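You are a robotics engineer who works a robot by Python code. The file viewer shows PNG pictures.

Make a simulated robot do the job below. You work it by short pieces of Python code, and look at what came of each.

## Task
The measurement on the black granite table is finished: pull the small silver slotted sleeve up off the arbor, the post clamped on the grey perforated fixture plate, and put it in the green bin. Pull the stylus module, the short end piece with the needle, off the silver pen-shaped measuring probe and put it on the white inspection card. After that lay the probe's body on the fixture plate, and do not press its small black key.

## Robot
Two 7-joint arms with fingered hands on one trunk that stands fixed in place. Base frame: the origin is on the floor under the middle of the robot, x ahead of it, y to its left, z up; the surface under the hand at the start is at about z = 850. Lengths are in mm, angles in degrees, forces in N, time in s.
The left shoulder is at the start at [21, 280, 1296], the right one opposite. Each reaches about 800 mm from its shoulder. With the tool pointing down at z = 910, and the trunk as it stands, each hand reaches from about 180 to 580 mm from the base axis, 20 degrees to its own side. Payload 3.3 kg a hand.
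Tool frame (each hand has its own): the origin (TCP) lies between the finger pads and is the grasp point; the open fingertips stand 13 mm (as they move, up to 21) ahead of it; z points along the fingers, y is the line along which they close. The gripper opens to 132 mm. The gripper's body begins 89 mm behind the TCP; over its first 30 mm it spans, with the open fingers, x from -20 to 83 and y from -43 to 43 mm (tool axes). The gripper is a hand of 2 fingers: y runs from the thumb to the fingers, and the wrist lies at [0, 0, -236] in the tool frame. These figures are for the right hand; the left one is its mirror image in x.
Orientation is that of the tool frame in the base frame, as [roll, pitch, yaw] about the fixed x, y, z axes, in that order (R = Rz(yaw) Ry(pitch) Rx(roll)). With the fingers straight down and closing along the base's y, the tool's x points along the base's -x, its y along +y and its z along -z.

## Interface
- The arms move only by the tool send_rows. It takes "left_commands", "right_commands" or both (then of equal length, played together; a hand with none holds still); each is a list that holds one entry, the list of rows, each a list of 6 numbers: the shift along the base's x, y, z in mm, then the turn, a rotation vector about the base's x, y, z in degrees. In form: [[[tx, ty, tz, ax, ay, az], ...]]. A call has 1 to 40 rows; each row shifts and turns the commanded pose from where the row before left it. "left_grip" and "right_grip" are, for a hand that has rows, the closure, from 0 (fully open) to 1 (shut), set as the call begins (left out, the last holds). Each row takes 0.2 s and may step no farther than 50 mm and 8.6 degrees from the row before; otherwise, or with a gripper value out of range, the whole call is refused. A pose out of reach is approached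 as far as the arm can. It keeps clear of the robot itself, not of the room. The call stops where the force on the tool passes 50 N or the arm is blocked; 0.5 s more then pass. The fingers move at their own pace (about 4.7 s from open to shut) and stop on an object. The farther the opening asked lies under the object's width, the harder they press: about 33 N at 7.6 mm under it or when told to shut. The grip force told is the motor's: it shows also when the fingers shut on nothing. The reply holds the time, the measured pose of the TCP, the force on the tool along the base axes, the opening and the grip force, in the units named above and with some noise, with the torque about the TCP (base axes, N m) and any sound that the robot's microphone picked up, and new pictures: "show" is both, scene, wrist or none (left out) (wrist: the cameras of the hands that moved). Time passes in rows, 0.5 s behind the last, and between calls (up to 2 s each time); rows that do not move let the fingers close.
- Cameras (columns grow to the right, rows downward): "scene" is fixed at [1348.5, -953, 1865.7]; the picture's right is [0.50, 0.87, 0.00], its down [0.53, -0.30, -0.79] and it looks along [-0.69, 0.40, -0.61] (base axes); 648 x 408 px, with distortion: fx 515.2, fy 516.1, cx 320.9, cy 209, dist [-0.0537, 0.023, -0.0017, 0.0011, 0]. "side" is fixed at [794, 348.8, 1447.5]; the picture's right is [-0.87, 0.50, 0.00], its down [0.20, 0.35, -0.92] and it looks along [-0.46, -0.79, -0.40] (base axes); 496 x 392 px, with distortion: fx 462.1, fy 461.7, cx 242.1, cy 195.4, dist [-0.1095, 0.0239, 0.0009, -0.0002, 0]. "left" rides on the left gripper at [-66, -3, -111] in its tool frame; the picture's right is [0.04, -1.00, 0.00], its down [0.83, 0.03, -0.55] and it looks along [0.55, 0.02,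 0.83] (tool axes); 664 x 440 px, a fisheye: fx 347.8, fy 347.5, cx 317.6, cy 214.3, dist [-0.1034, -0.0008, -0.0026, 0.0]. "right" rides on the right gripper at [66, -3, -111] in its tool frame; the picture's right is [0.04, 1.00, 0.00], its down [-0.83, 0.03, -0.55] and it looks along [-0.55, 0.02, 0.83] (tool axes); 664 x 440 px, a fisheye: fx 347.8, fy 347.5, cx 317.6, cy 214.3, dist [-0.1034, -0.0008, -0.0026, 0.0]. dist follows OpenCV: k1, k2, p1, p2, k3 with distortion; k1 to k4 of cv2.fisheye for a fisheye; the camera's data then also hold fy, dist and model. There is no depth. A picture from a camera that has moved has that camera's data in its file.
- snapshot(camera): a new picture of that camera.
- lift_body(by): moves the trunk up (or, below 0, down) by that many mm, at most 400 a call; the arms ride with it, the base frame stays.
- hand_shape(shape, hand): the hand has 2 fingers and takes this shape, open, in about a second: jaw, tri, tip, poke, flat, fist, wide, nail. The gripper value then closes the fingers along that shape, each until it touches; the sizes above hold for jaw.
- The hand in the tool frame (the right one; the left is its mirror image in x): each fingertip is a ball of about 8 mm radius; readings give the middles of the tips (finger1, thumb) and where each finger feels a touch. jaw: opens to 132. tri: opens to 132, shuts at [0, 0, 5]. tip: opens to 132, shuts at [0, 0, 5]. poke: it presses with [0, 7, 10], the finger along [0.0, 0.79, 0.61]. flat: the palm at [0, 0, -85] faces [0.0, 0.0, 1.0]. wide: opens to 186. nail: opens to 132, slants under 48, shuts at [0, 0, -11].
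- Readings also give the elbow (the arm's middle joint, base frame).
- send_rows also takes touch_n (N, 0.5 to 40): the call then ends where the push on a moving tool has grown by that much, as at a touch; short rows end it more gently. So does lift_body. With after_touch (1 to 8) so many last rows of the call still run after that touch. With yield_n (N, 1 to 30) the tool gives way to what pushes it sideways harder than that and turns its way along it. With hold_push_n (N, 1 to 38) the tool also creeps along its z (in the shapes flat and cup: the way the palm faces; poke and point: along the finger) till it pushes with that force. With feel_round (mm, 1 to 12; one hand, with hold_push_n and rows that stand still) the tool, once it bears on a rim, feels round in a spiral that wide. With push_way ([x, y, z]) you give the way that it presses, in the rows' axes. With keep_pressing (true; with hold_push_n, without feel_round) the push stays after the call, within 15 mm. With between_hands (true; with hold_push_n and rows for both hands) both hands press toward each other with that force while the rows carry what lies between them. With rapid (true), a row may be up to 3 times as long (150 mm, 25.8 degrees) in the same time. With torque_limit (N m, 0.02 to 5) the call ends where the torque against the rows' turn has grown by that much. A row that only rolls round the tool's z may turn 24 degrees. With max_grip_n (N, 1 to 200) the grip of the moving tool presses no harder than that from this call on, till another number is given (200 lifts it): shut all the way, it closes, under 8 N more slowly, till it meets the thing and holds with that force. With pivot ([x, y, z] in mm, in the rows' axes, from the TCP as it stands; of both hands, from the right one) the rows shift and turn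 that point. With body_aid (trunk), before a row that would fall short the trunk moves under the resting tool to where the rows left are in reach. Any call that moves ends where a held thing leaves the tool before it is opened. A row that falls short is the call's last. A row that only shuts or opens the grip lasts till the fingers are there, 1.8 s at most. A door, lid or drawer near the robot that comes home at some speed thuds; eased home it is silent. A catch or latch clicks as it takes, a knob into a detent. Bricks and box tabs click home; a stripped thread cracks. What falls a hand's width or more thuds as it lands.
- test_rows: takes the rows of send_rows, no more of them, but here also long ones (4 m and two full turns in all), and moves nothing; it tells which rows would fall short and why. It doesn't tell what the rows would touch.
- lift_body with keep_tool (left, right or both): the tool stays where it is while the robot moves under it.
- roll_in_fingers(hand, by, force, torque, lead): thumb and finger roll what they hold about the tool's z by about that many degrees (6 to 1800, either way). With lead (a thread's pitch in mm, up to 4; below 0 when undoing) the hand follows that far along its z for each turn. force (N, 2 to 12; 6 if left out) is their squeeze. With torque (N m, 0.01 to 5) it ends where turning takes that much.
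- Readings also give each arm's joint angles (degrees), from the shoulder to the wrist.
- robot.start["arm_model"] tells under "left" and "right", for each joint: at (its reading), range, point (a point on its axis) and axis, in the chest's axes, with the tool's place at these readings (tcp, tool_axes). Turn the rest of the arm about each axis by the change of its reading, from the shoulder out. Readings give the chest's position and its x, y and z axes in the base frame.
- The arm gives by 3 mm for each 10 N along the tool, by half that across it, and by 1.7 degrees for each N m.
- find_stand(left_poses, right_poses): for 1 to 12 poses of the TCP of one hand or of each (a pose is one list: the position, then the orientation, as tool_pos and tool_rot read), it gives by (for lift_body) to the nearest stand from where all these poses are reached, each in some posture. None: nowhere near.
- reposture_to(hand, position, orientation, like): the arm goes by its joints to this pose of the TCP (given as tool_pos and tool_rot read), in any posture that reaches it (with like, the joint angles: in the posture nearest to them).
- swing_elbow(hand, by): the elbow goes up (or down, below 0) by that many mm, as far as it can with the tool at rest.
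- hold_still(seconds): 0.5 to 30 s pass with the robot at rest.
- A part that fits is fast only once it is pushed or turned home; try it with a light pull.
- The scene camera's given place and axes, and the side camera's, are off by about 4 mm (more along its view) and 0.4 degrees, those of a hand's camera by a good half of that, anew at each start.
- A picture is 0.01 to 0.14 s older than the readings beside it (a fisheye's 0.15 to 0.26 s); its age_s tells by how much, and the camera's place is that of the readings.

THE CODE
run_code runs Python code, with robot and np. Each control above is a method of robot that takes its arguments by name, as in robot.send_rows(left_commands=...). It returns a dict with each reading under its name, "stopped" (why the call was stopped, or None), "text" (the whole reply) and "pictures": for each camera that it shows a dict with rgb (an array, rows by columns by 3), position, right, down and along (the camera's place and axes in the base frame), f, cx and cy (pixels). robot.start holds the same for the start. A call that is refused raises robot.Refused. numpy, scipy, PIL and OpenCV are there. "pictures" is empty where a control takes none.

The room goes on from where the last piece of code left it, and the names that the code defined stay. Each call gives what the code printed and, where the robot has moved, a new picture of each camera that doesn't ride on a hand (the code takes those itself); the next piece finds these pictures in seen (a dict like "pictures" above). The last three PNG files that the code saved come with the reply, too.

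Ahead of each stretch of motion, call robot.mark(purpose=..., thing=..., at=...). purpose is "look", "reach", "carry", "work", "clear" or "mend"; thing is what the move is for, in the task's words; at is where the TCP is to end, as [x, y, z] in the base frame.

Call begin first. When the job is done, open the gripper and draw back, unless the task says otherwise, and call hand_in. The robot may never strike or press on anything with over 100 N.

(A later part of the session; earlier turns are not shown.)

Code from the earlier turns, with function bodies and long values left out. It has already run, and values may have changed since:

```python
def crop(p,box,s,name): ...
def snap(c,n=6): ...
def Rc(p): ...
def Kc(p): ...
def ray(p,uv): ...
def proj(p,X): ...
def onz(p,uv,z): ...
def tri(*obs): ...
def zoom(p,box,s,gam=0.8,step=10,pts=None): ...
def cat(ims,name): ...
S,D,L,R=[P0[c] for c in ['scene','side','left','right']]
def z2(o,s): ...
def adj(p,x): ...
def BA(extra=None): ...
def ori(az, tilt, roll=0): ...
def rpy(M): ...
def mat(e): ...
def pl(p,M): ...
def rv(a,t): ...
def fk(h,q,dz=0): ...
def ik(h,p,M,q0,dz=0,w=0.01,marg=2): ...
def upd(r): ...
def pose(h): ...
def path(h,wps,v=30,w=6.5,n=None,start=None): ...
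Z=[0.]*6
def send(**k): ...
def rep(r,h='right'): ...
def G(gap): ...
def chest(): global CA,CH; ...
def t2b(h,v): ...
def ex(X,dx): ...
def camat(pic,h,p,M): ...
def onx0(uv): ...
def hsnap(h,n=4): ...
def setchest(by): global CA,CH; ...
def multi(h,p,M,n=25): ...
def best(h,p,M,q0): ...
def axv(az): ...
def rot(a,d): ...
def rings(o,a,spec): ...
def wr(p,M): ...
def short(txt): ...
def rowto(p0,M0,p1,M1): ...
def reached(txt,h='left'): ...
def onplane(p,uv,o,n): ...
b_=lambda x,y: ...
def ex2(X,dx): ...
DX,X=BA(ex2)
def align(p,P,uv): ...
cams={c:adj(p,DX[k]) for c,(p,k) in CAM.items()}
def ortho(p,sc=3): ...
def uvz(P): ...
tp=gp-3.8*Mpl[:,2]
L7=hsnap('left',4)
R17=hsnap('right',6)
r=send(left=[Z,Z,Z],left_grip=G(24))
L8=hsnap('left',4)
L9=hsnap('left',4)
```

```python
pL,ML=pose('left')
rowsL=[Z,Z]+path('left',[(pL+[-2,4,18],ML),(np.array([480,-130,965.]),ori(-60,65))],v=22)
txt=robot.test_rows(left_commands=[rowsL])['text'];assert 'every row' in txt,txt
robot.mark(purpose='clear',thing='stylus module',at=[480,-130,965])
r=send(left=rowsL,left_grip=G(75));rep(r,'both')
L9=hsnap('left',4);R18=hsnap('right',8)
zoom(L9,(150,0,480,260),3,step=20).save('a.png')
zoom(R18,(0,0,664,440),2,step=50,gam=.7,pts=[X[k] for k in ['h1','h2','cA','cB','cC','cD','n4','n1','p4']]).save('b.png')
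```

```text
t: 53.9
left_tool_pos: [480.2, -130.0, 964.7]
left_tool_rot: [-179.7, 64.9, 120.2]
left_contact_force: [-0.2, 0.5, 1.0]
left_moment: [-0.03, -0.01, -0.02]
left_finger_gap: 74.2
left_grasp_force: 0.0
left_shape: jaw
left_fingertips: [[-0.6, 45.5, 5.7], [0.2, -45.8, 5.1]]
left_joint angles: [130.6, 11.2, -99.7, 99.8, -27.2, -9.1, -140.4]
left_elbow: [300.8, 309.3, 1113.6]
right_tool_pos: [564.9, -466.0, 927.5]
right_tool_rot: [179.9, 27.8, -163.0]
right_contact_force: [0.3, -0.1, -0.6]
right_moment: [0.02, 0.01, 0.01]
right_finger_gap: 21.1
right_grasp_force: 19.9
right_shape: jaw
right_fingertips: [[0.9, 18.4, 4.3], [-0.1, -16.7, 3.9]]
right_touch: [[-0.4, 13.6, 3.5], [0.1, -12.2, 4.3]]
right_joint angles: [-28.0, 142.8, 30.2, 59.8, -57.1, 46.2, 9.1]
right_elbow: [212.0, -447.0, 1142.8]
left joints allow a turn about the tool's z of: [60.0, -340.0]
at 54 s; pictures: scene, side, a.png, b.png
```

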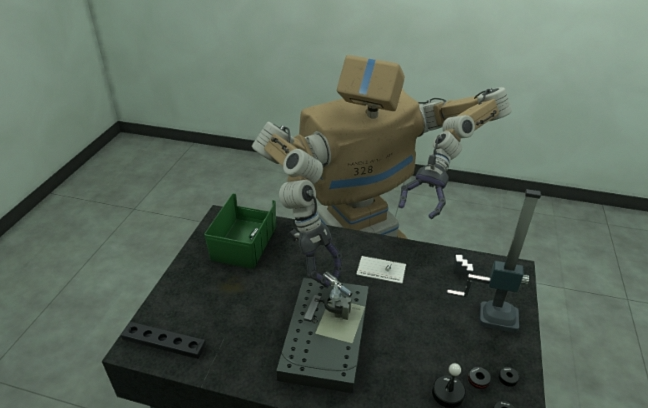

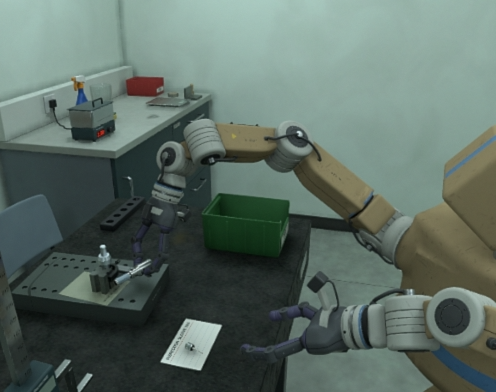

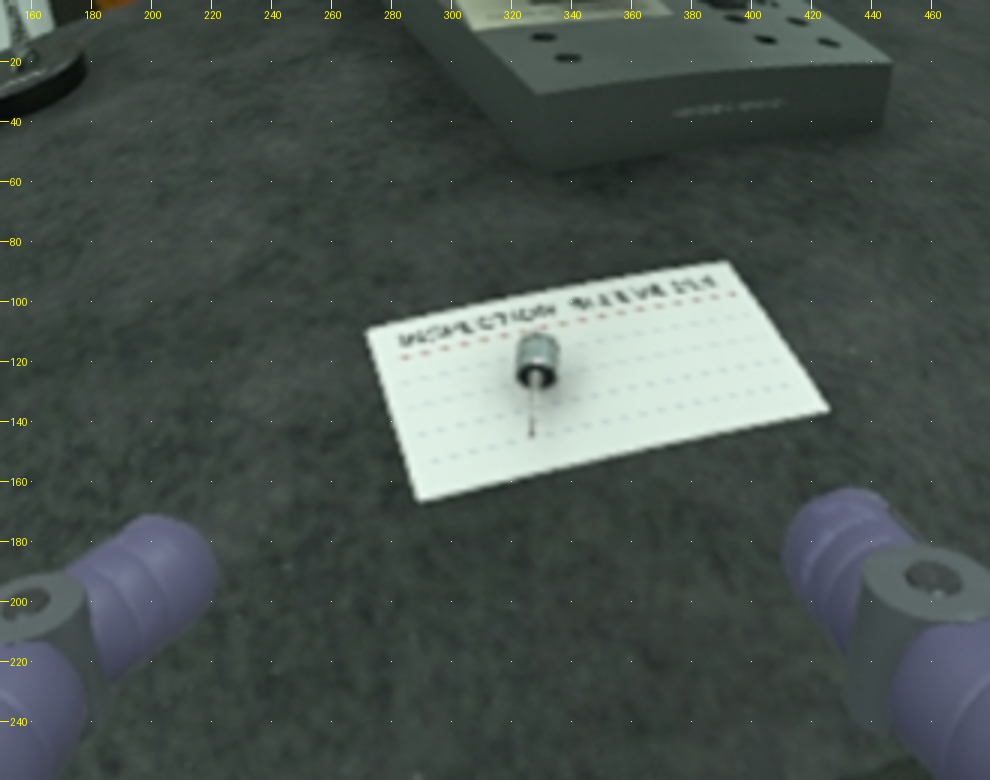

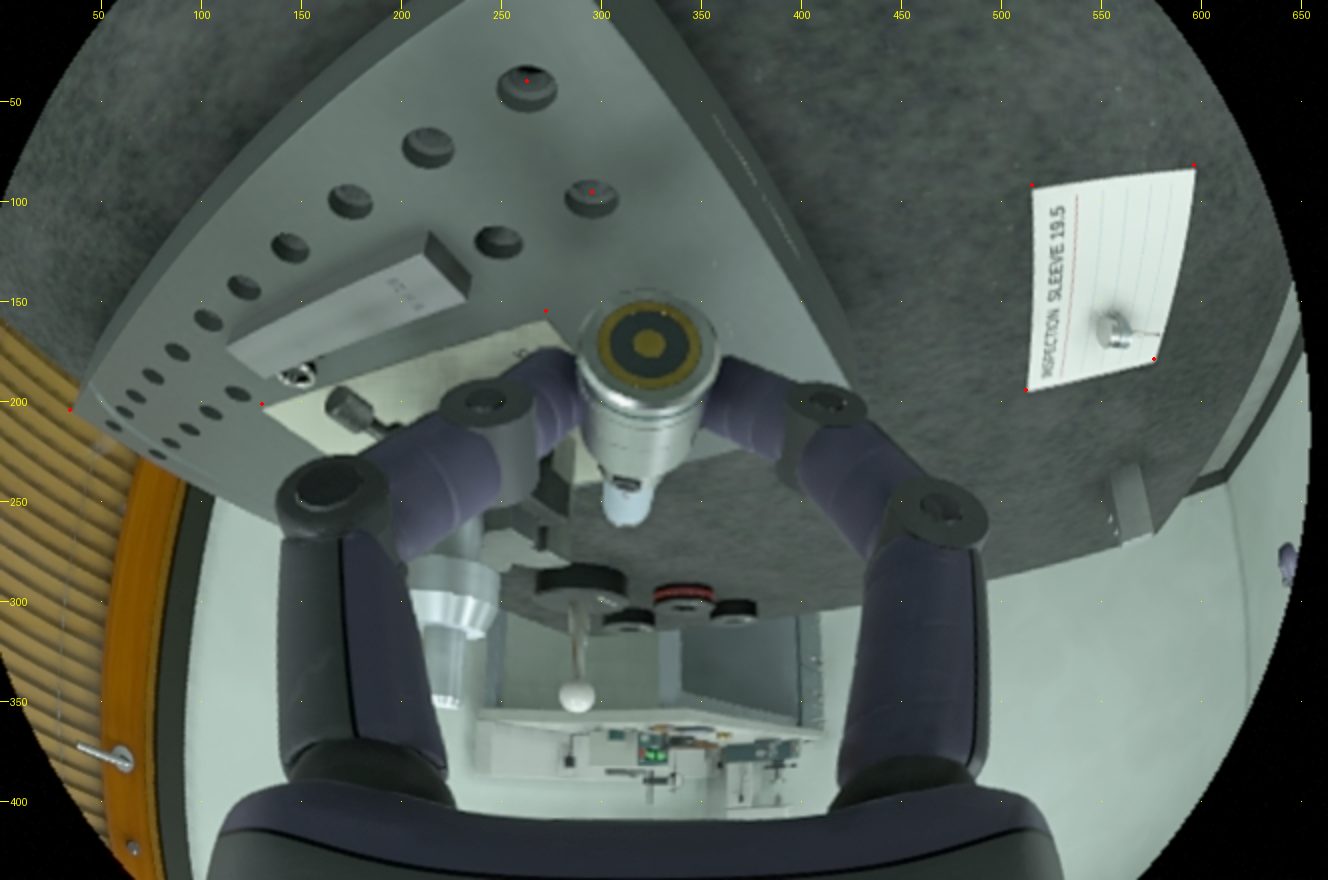

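```python
robot.mark(purpose='carry',thing="probe's body",at=tp.tolist())
r=send(right=[[0,0,-z,0,0,0] for z in (4,5,4,3,2,1,1,1,1,1,1)],touch_n=2);rep(r)
R19=hsnap('right',4)
zoom(R19,(170,90,470,330),4,step=20,gam=.7).save('a.png')
D19=snap('side',8);zoom(D19,(85,235,185,315),10,gam=.6).save('b.png')
```

```text
t: 56.7
right_tool_pos: [563.1, -465.2, 904.6]
right_tool_rot: [179.9, 27.9, -163.0]
right_contact_force: [0.0, -0.3, -0.3]
right_moment: [-0.01, -0.06, 0.01]
right_finger_gap: 21.1
right_grasp_force: 19.5
right_shape: jaw
right_fingertips: [[0.9, 18.4, 4.3], [-0.1, -16.7, 3.9]]
right_touch: [[-0.5, 12.9, 3.6], [-0.2, -12.4, 4.9]]
right_joint angles: [-28.6, 139.5, 31.9, 64.8, -55.7, 41.4, 10.8]
right_elbow: [208.7, -456.6, 1131.7]
right joints allow a turn about the tool's z of: [180.0, -200.0]
stopped in row 11 (right hand): the force on the tool changed by as much as was asked; the commanded pose now lies on the row's line, as far along as the tool got
at 57 s; pictures: scene, side, a.png, b.png
```

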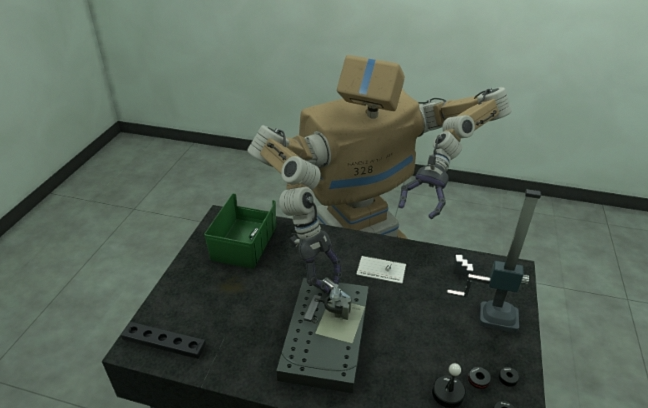

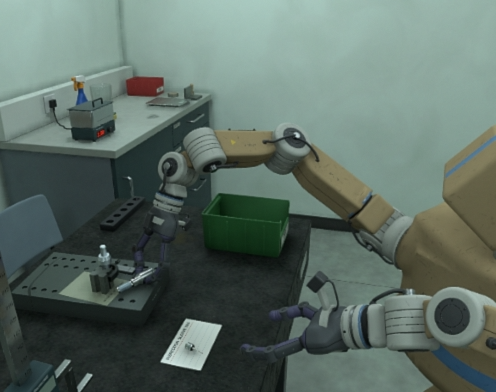

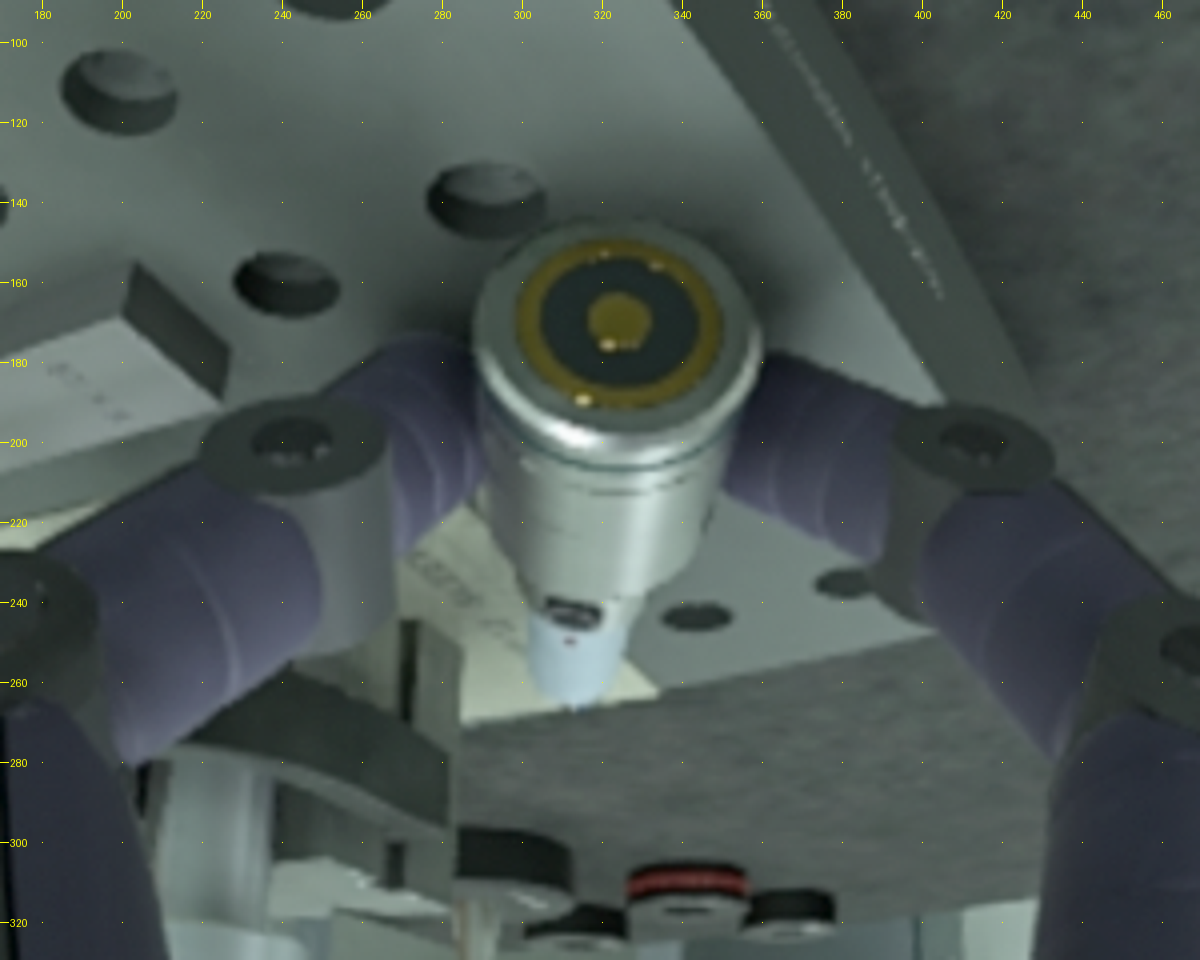

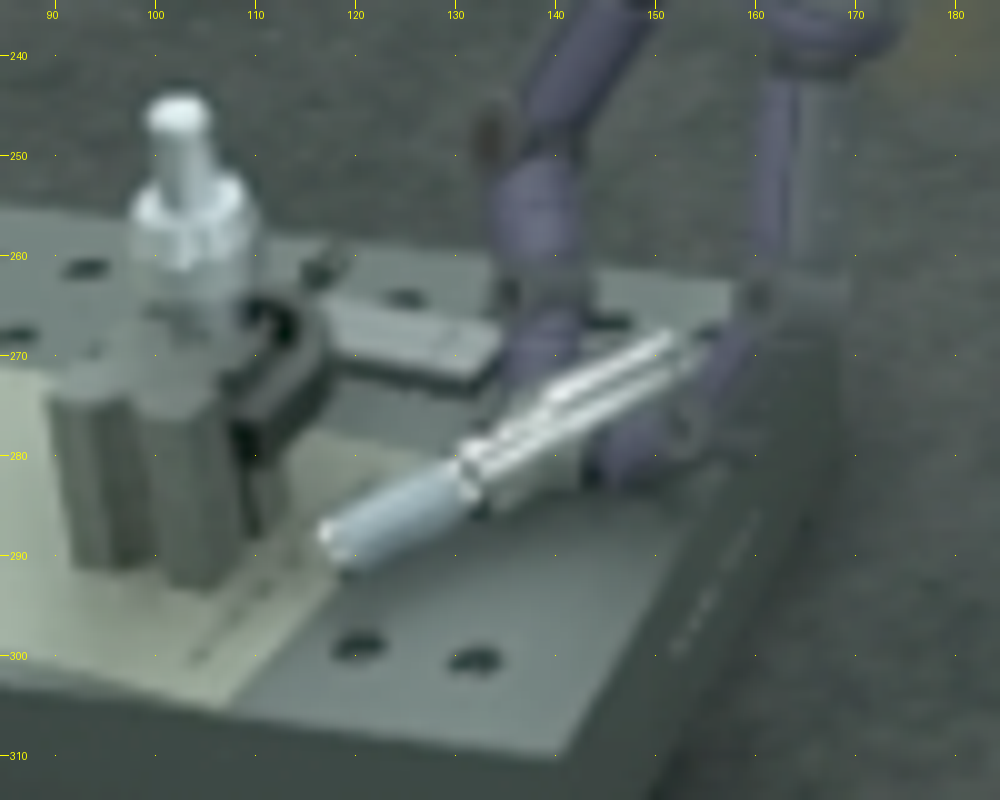

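```python
robot.mark(purpose='clear',thing="probe's body",at=[490,-450,1010])
r=send(right=[Z]*5,right_grip=G(36));rep(r)
R20=hsnap('right',4)
zoom(R20,(170,90,470,330),4,step=20,gam=.7).save('a.png')
```

```text
t: 58.8
right_tool_pos: [563.4, -465.0, 905.4]
right_tool_rot: [179.9, 27.9, -163.0]
right_contact_force: [0.3, -0.4, 0.5]
right_mean force: [-0.08, -0.09, 0.21]
right_moment: [0.0, 0.01, -0.01]
right_finger_gap: 37.4
right_grasp_force: 0.1
right_shape: jaw
right_fingertips: [[0.1, 27.9, 4.8], [0.8, -27.3, 5.6]]
right_joint angles: [-28.7, 139.6, 31.9, 64.5, -55.7, 41.5, 10.9]
right_elbow: [211.0, -457.5, 1133.4]
right joints allow a turn about the tool's z of: [180.0, -200.0]
at 59 s; pictures: scene, side, a.png
```

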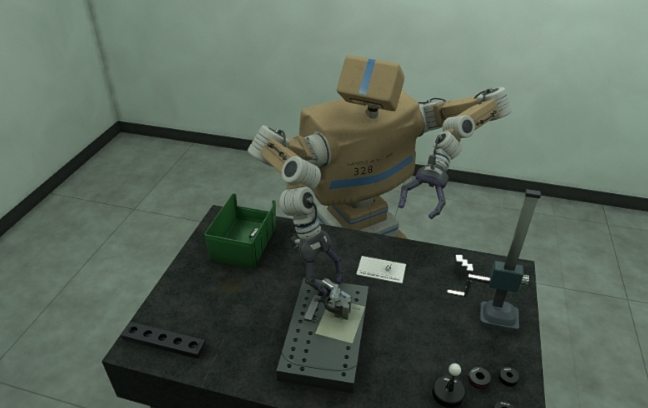

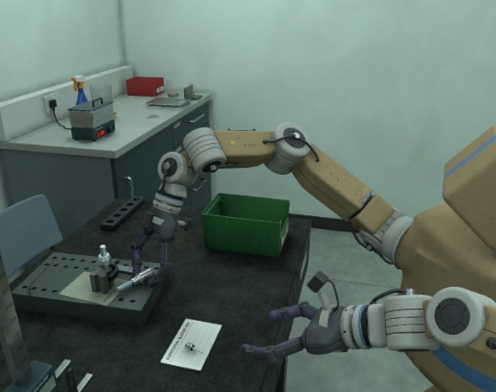

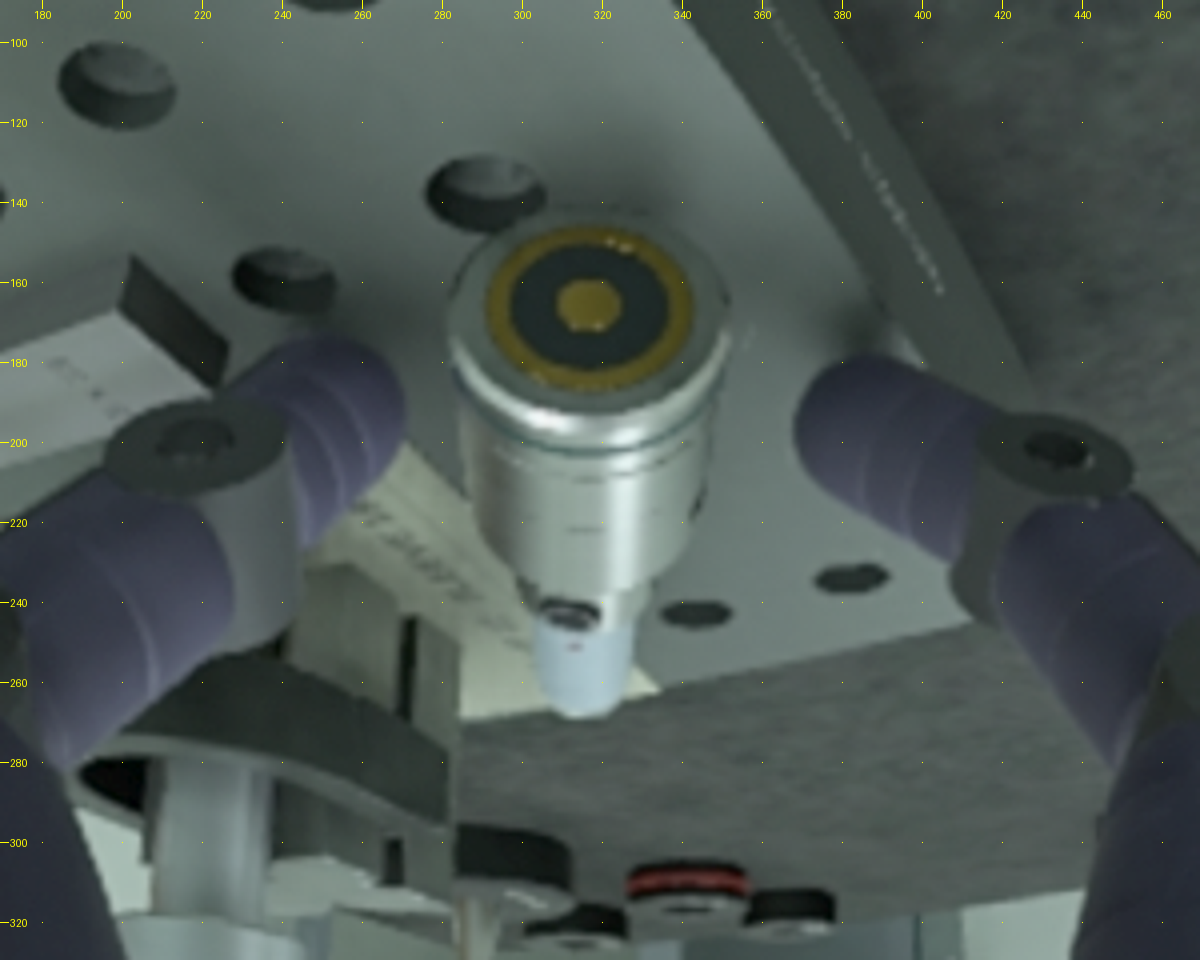

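```python
pR,MR=pose('right')
rowsR=path('right',[(pR-35*MR[:,2],MR),(np.array([490,-450,1000.]),ori(10,38))],v=22)
txt=robot.test_rows(right_commands=[rowsR])['text'];assert 'every row' in txt,txt
robot.mark(purpose='clear',thing="probe's body",at=[490,-450,1000])
r=send(right=rowsR,right_grip=G(75));rep(r,'both')
R21=hsnap('right',4);S21=snap('scene',10);D21=snap('side',10)
zoom(R21,(0,0,664,440),2,step=50,gam=.7).save('a.png')
zoom(S21,(195,185,415,400),5,step=20).save('b.png')
cat([zoom(S,(100,180,560,408),2,step=50),zoom(S21,(100,180,560,408),2,step=50)],'c.png')
```

```text
t: 61.0
left_tool_pos: [480.2, -130.5, 964.8]
left_tool_rot: [-179.7, 64.9, 120.2]
left_contact_force: [1.1, 0.0, -0.1]
left_moment: [-0.02, 0.01, 0.04]
left_finger_gap: 74.2
left_grasp_force: 0.1
left_shape: jaw
left_fingertips: [[-0.6, 45.5, 5.7], [0.2, -45.8, 5.1]]
left_joint angles: [130.5, 11.1, -99.8, 99.5, -27.2, -8.9, -140.5]
left_elbow: [301.3, 306.9, 1110.9]
right_tool_pos: [490.2, -450.9, 998.8]
right_tool_rot: [-179.8, 38.0, -169.7]
right_contact_force: [0.2, 0.0, 0.7]
right_moment: [-0.02, 0.03, -0.02]
right_finger_gap: 75.1
right_grasp_force: 0.2
right_shape: jaw
right_fingertips: [[-0.1, 44.3, 5.4], [-0.1, -45.6, 5.0]]
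right_joint angles: [-2.3, 128.9, 35.4, 88.9, -67.0, 30.1, 23.5]
right_elbow: [108.9, -496.8, 1152.2]
right joints allow a turn about the tool's z of: [150.0, -210.0]
at 61 s; pictures: scene, side, a.png, b.png, c.png
```

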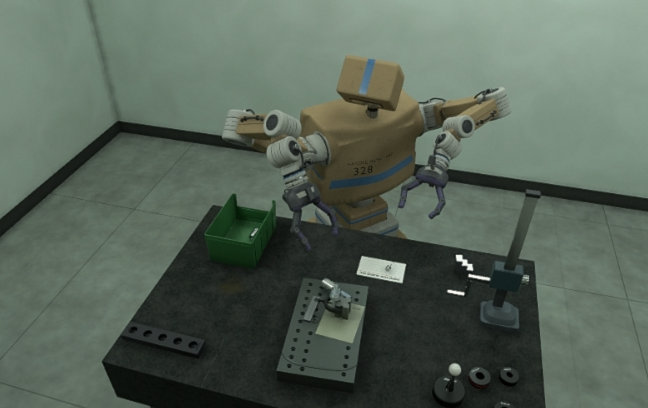

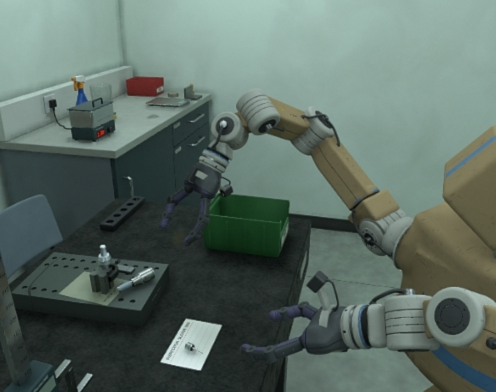

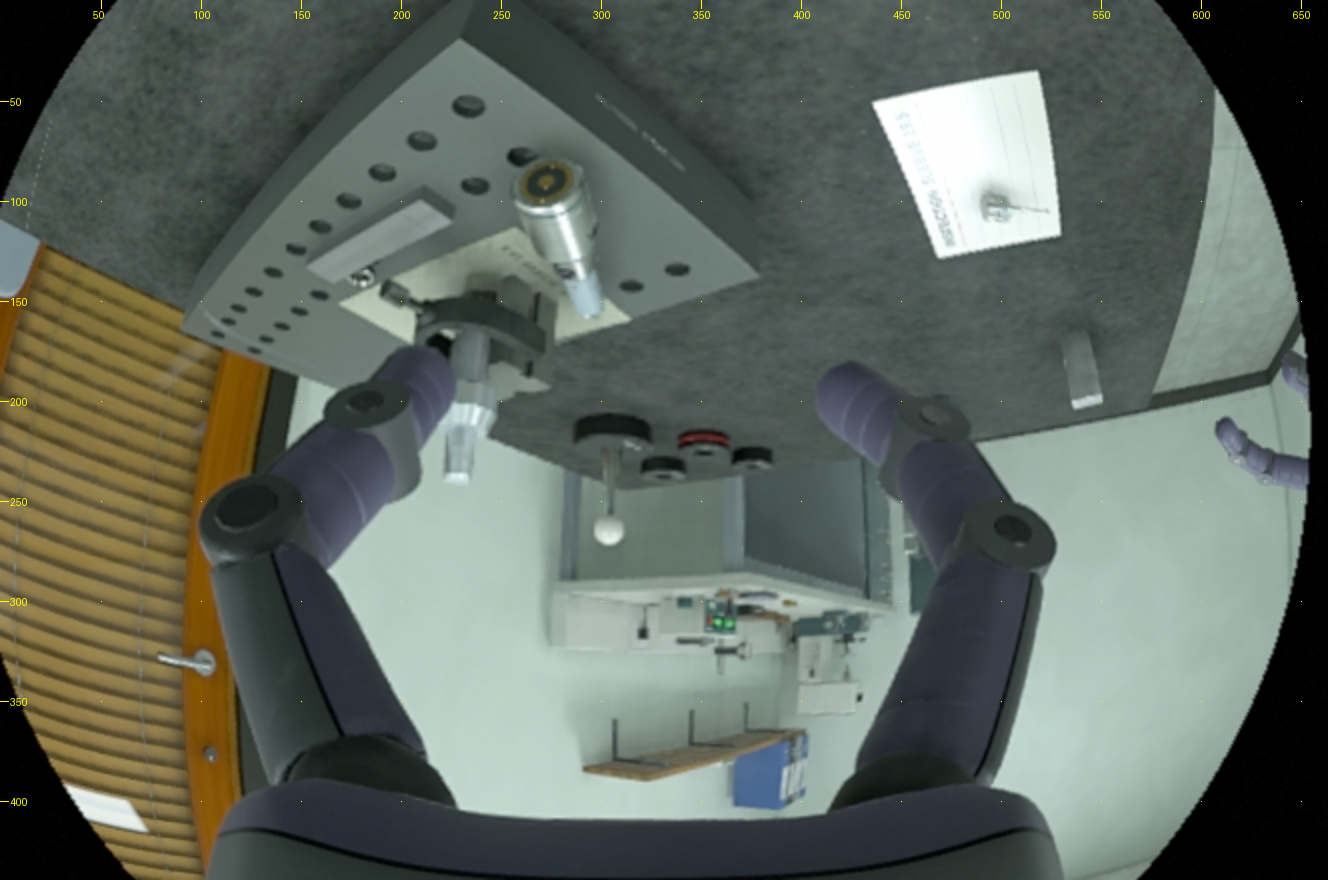

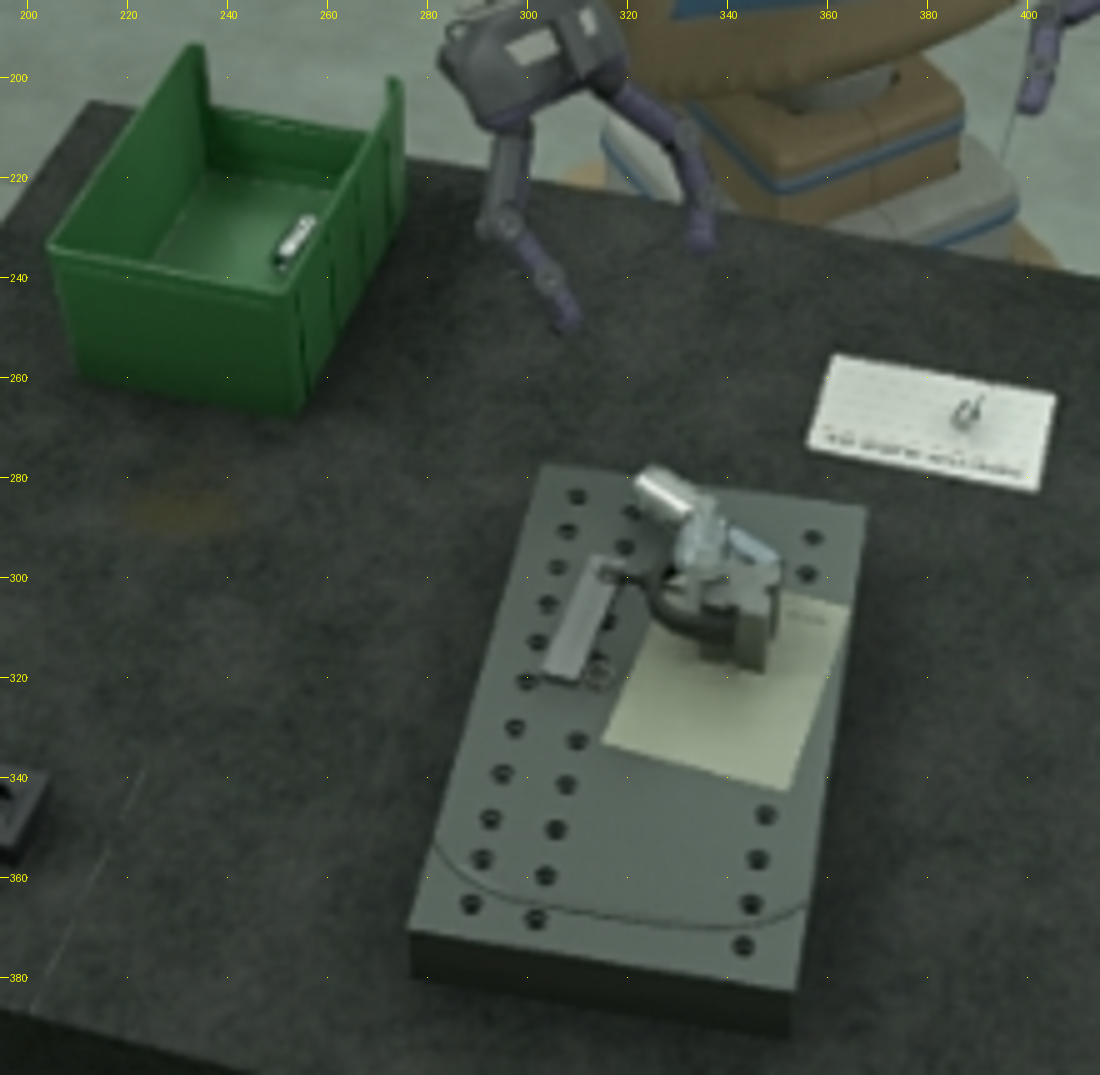

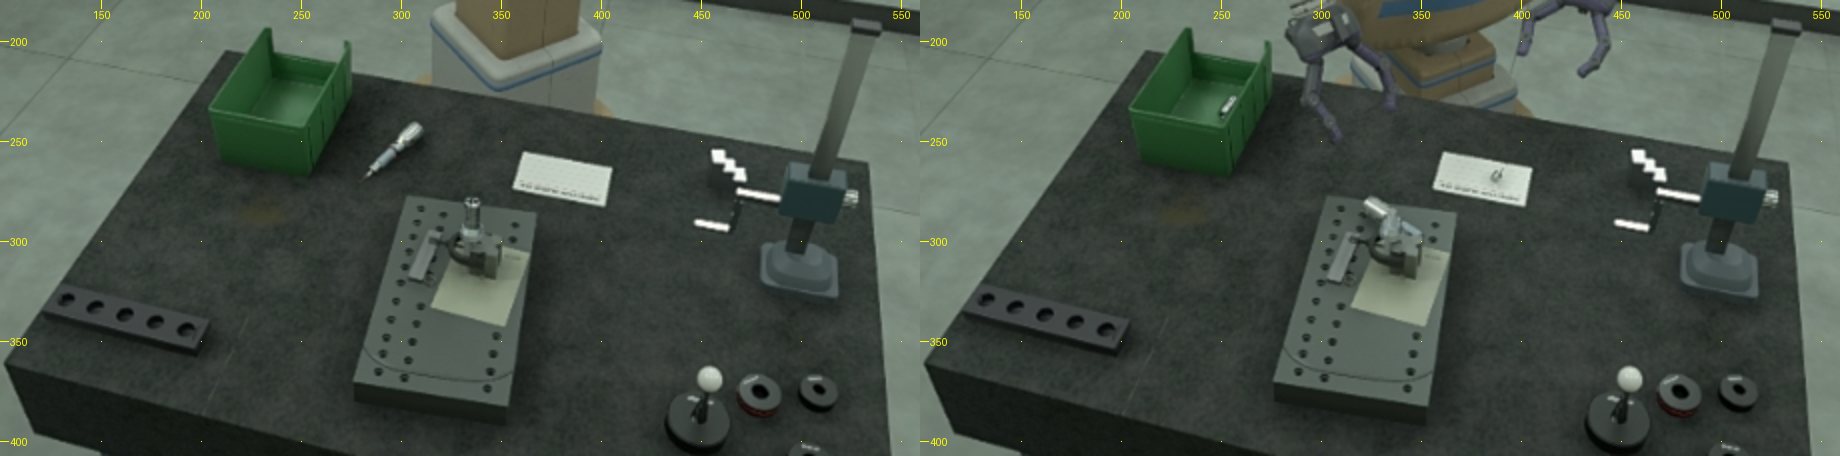

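```python
r=upd(robot.hold_still(seconds=1.5))
R22=hsnap('right',4)
cat([zoom(q,(140,60,330,180),4,step=20,gam=.7) for q in (R21,R22)],'a.png')
cat([ortho(cams['S']),ortho(adj(S21,DX['S']))],'b.png')
cat([zoom(q,(420,20,550,140),4,step=20,gam=1.3) for q in (R21,R22)],'c.png')
```

```text
at 62 s; pictures: scene, side, a.png, b.png, c.png
```

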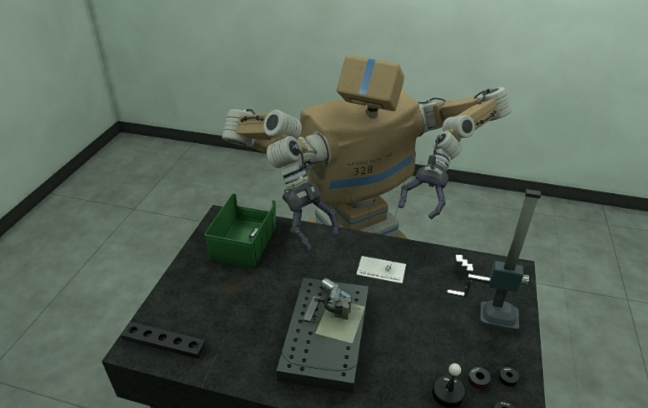

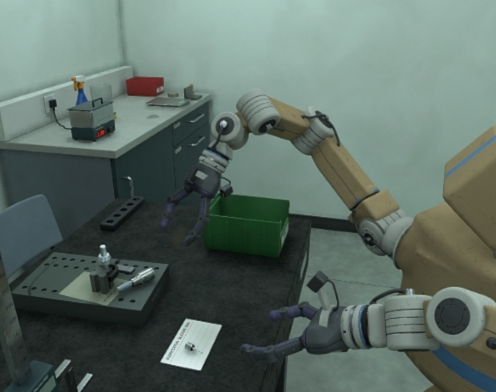

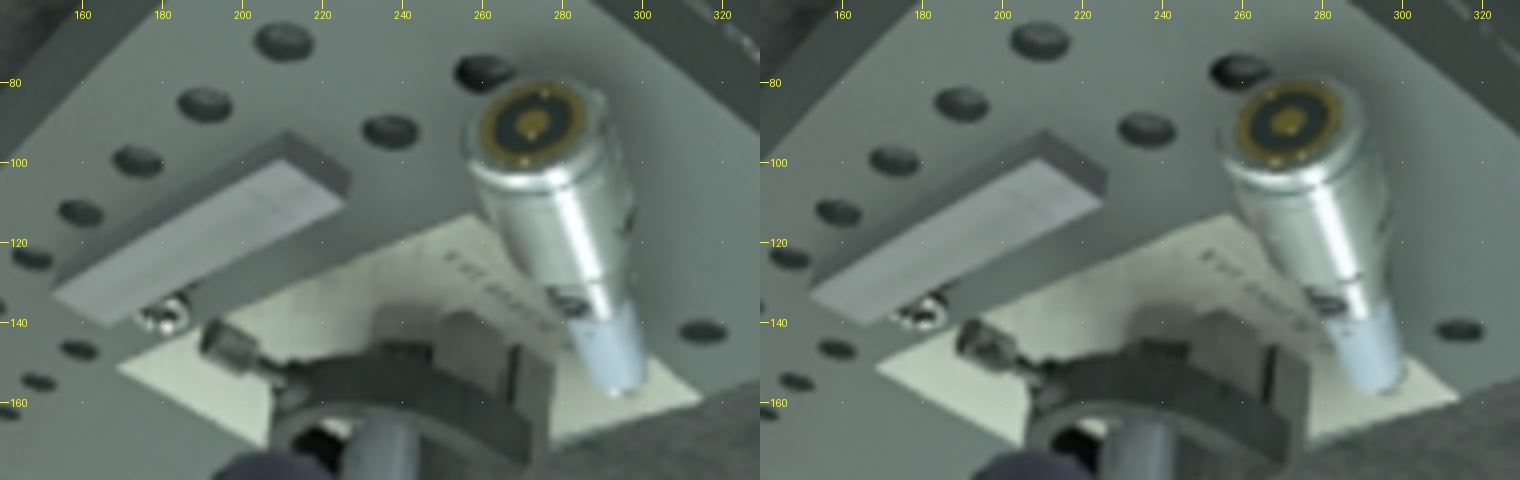

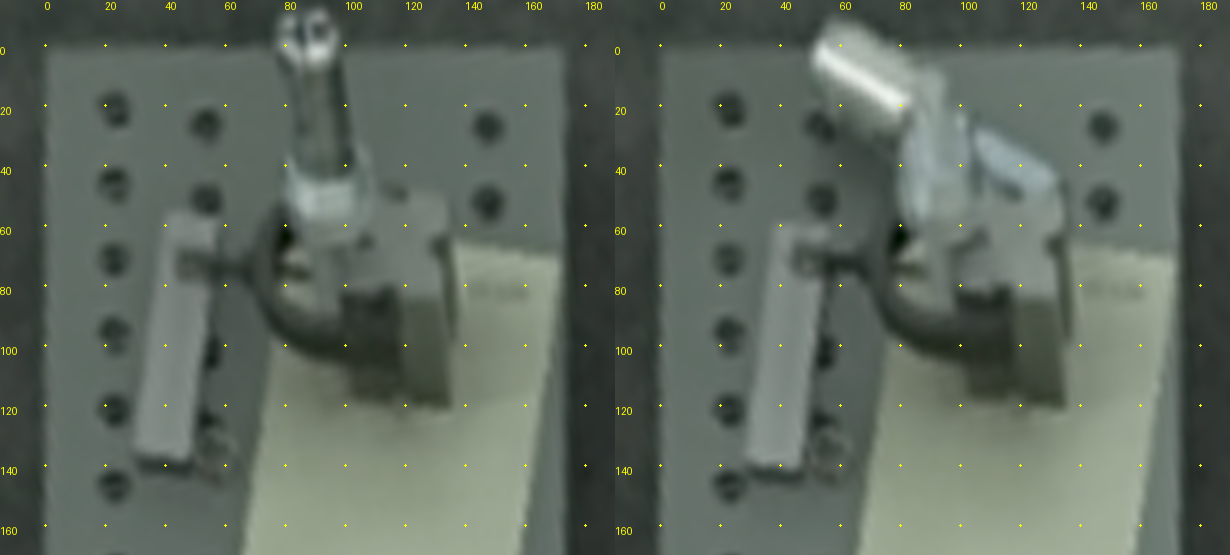

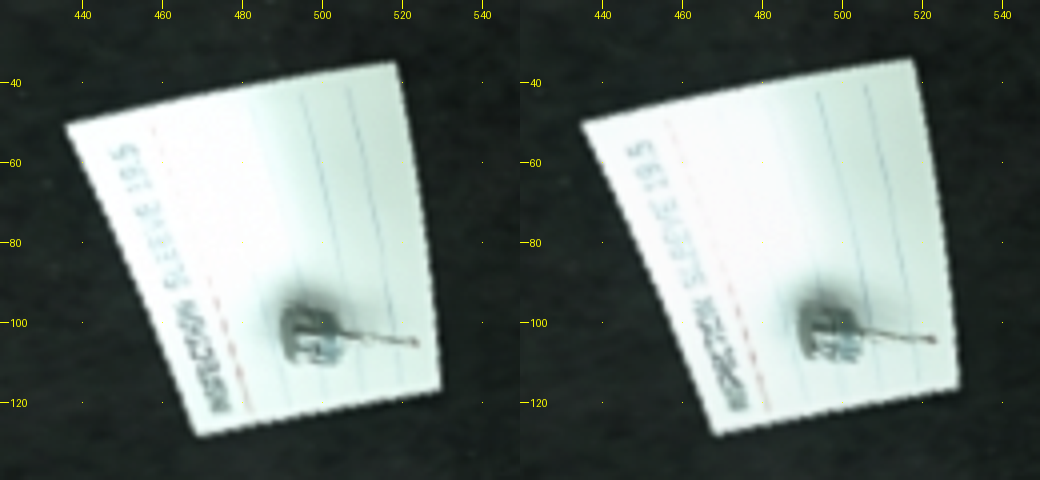

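Request:
hand_in()

```text
Handed in.
```

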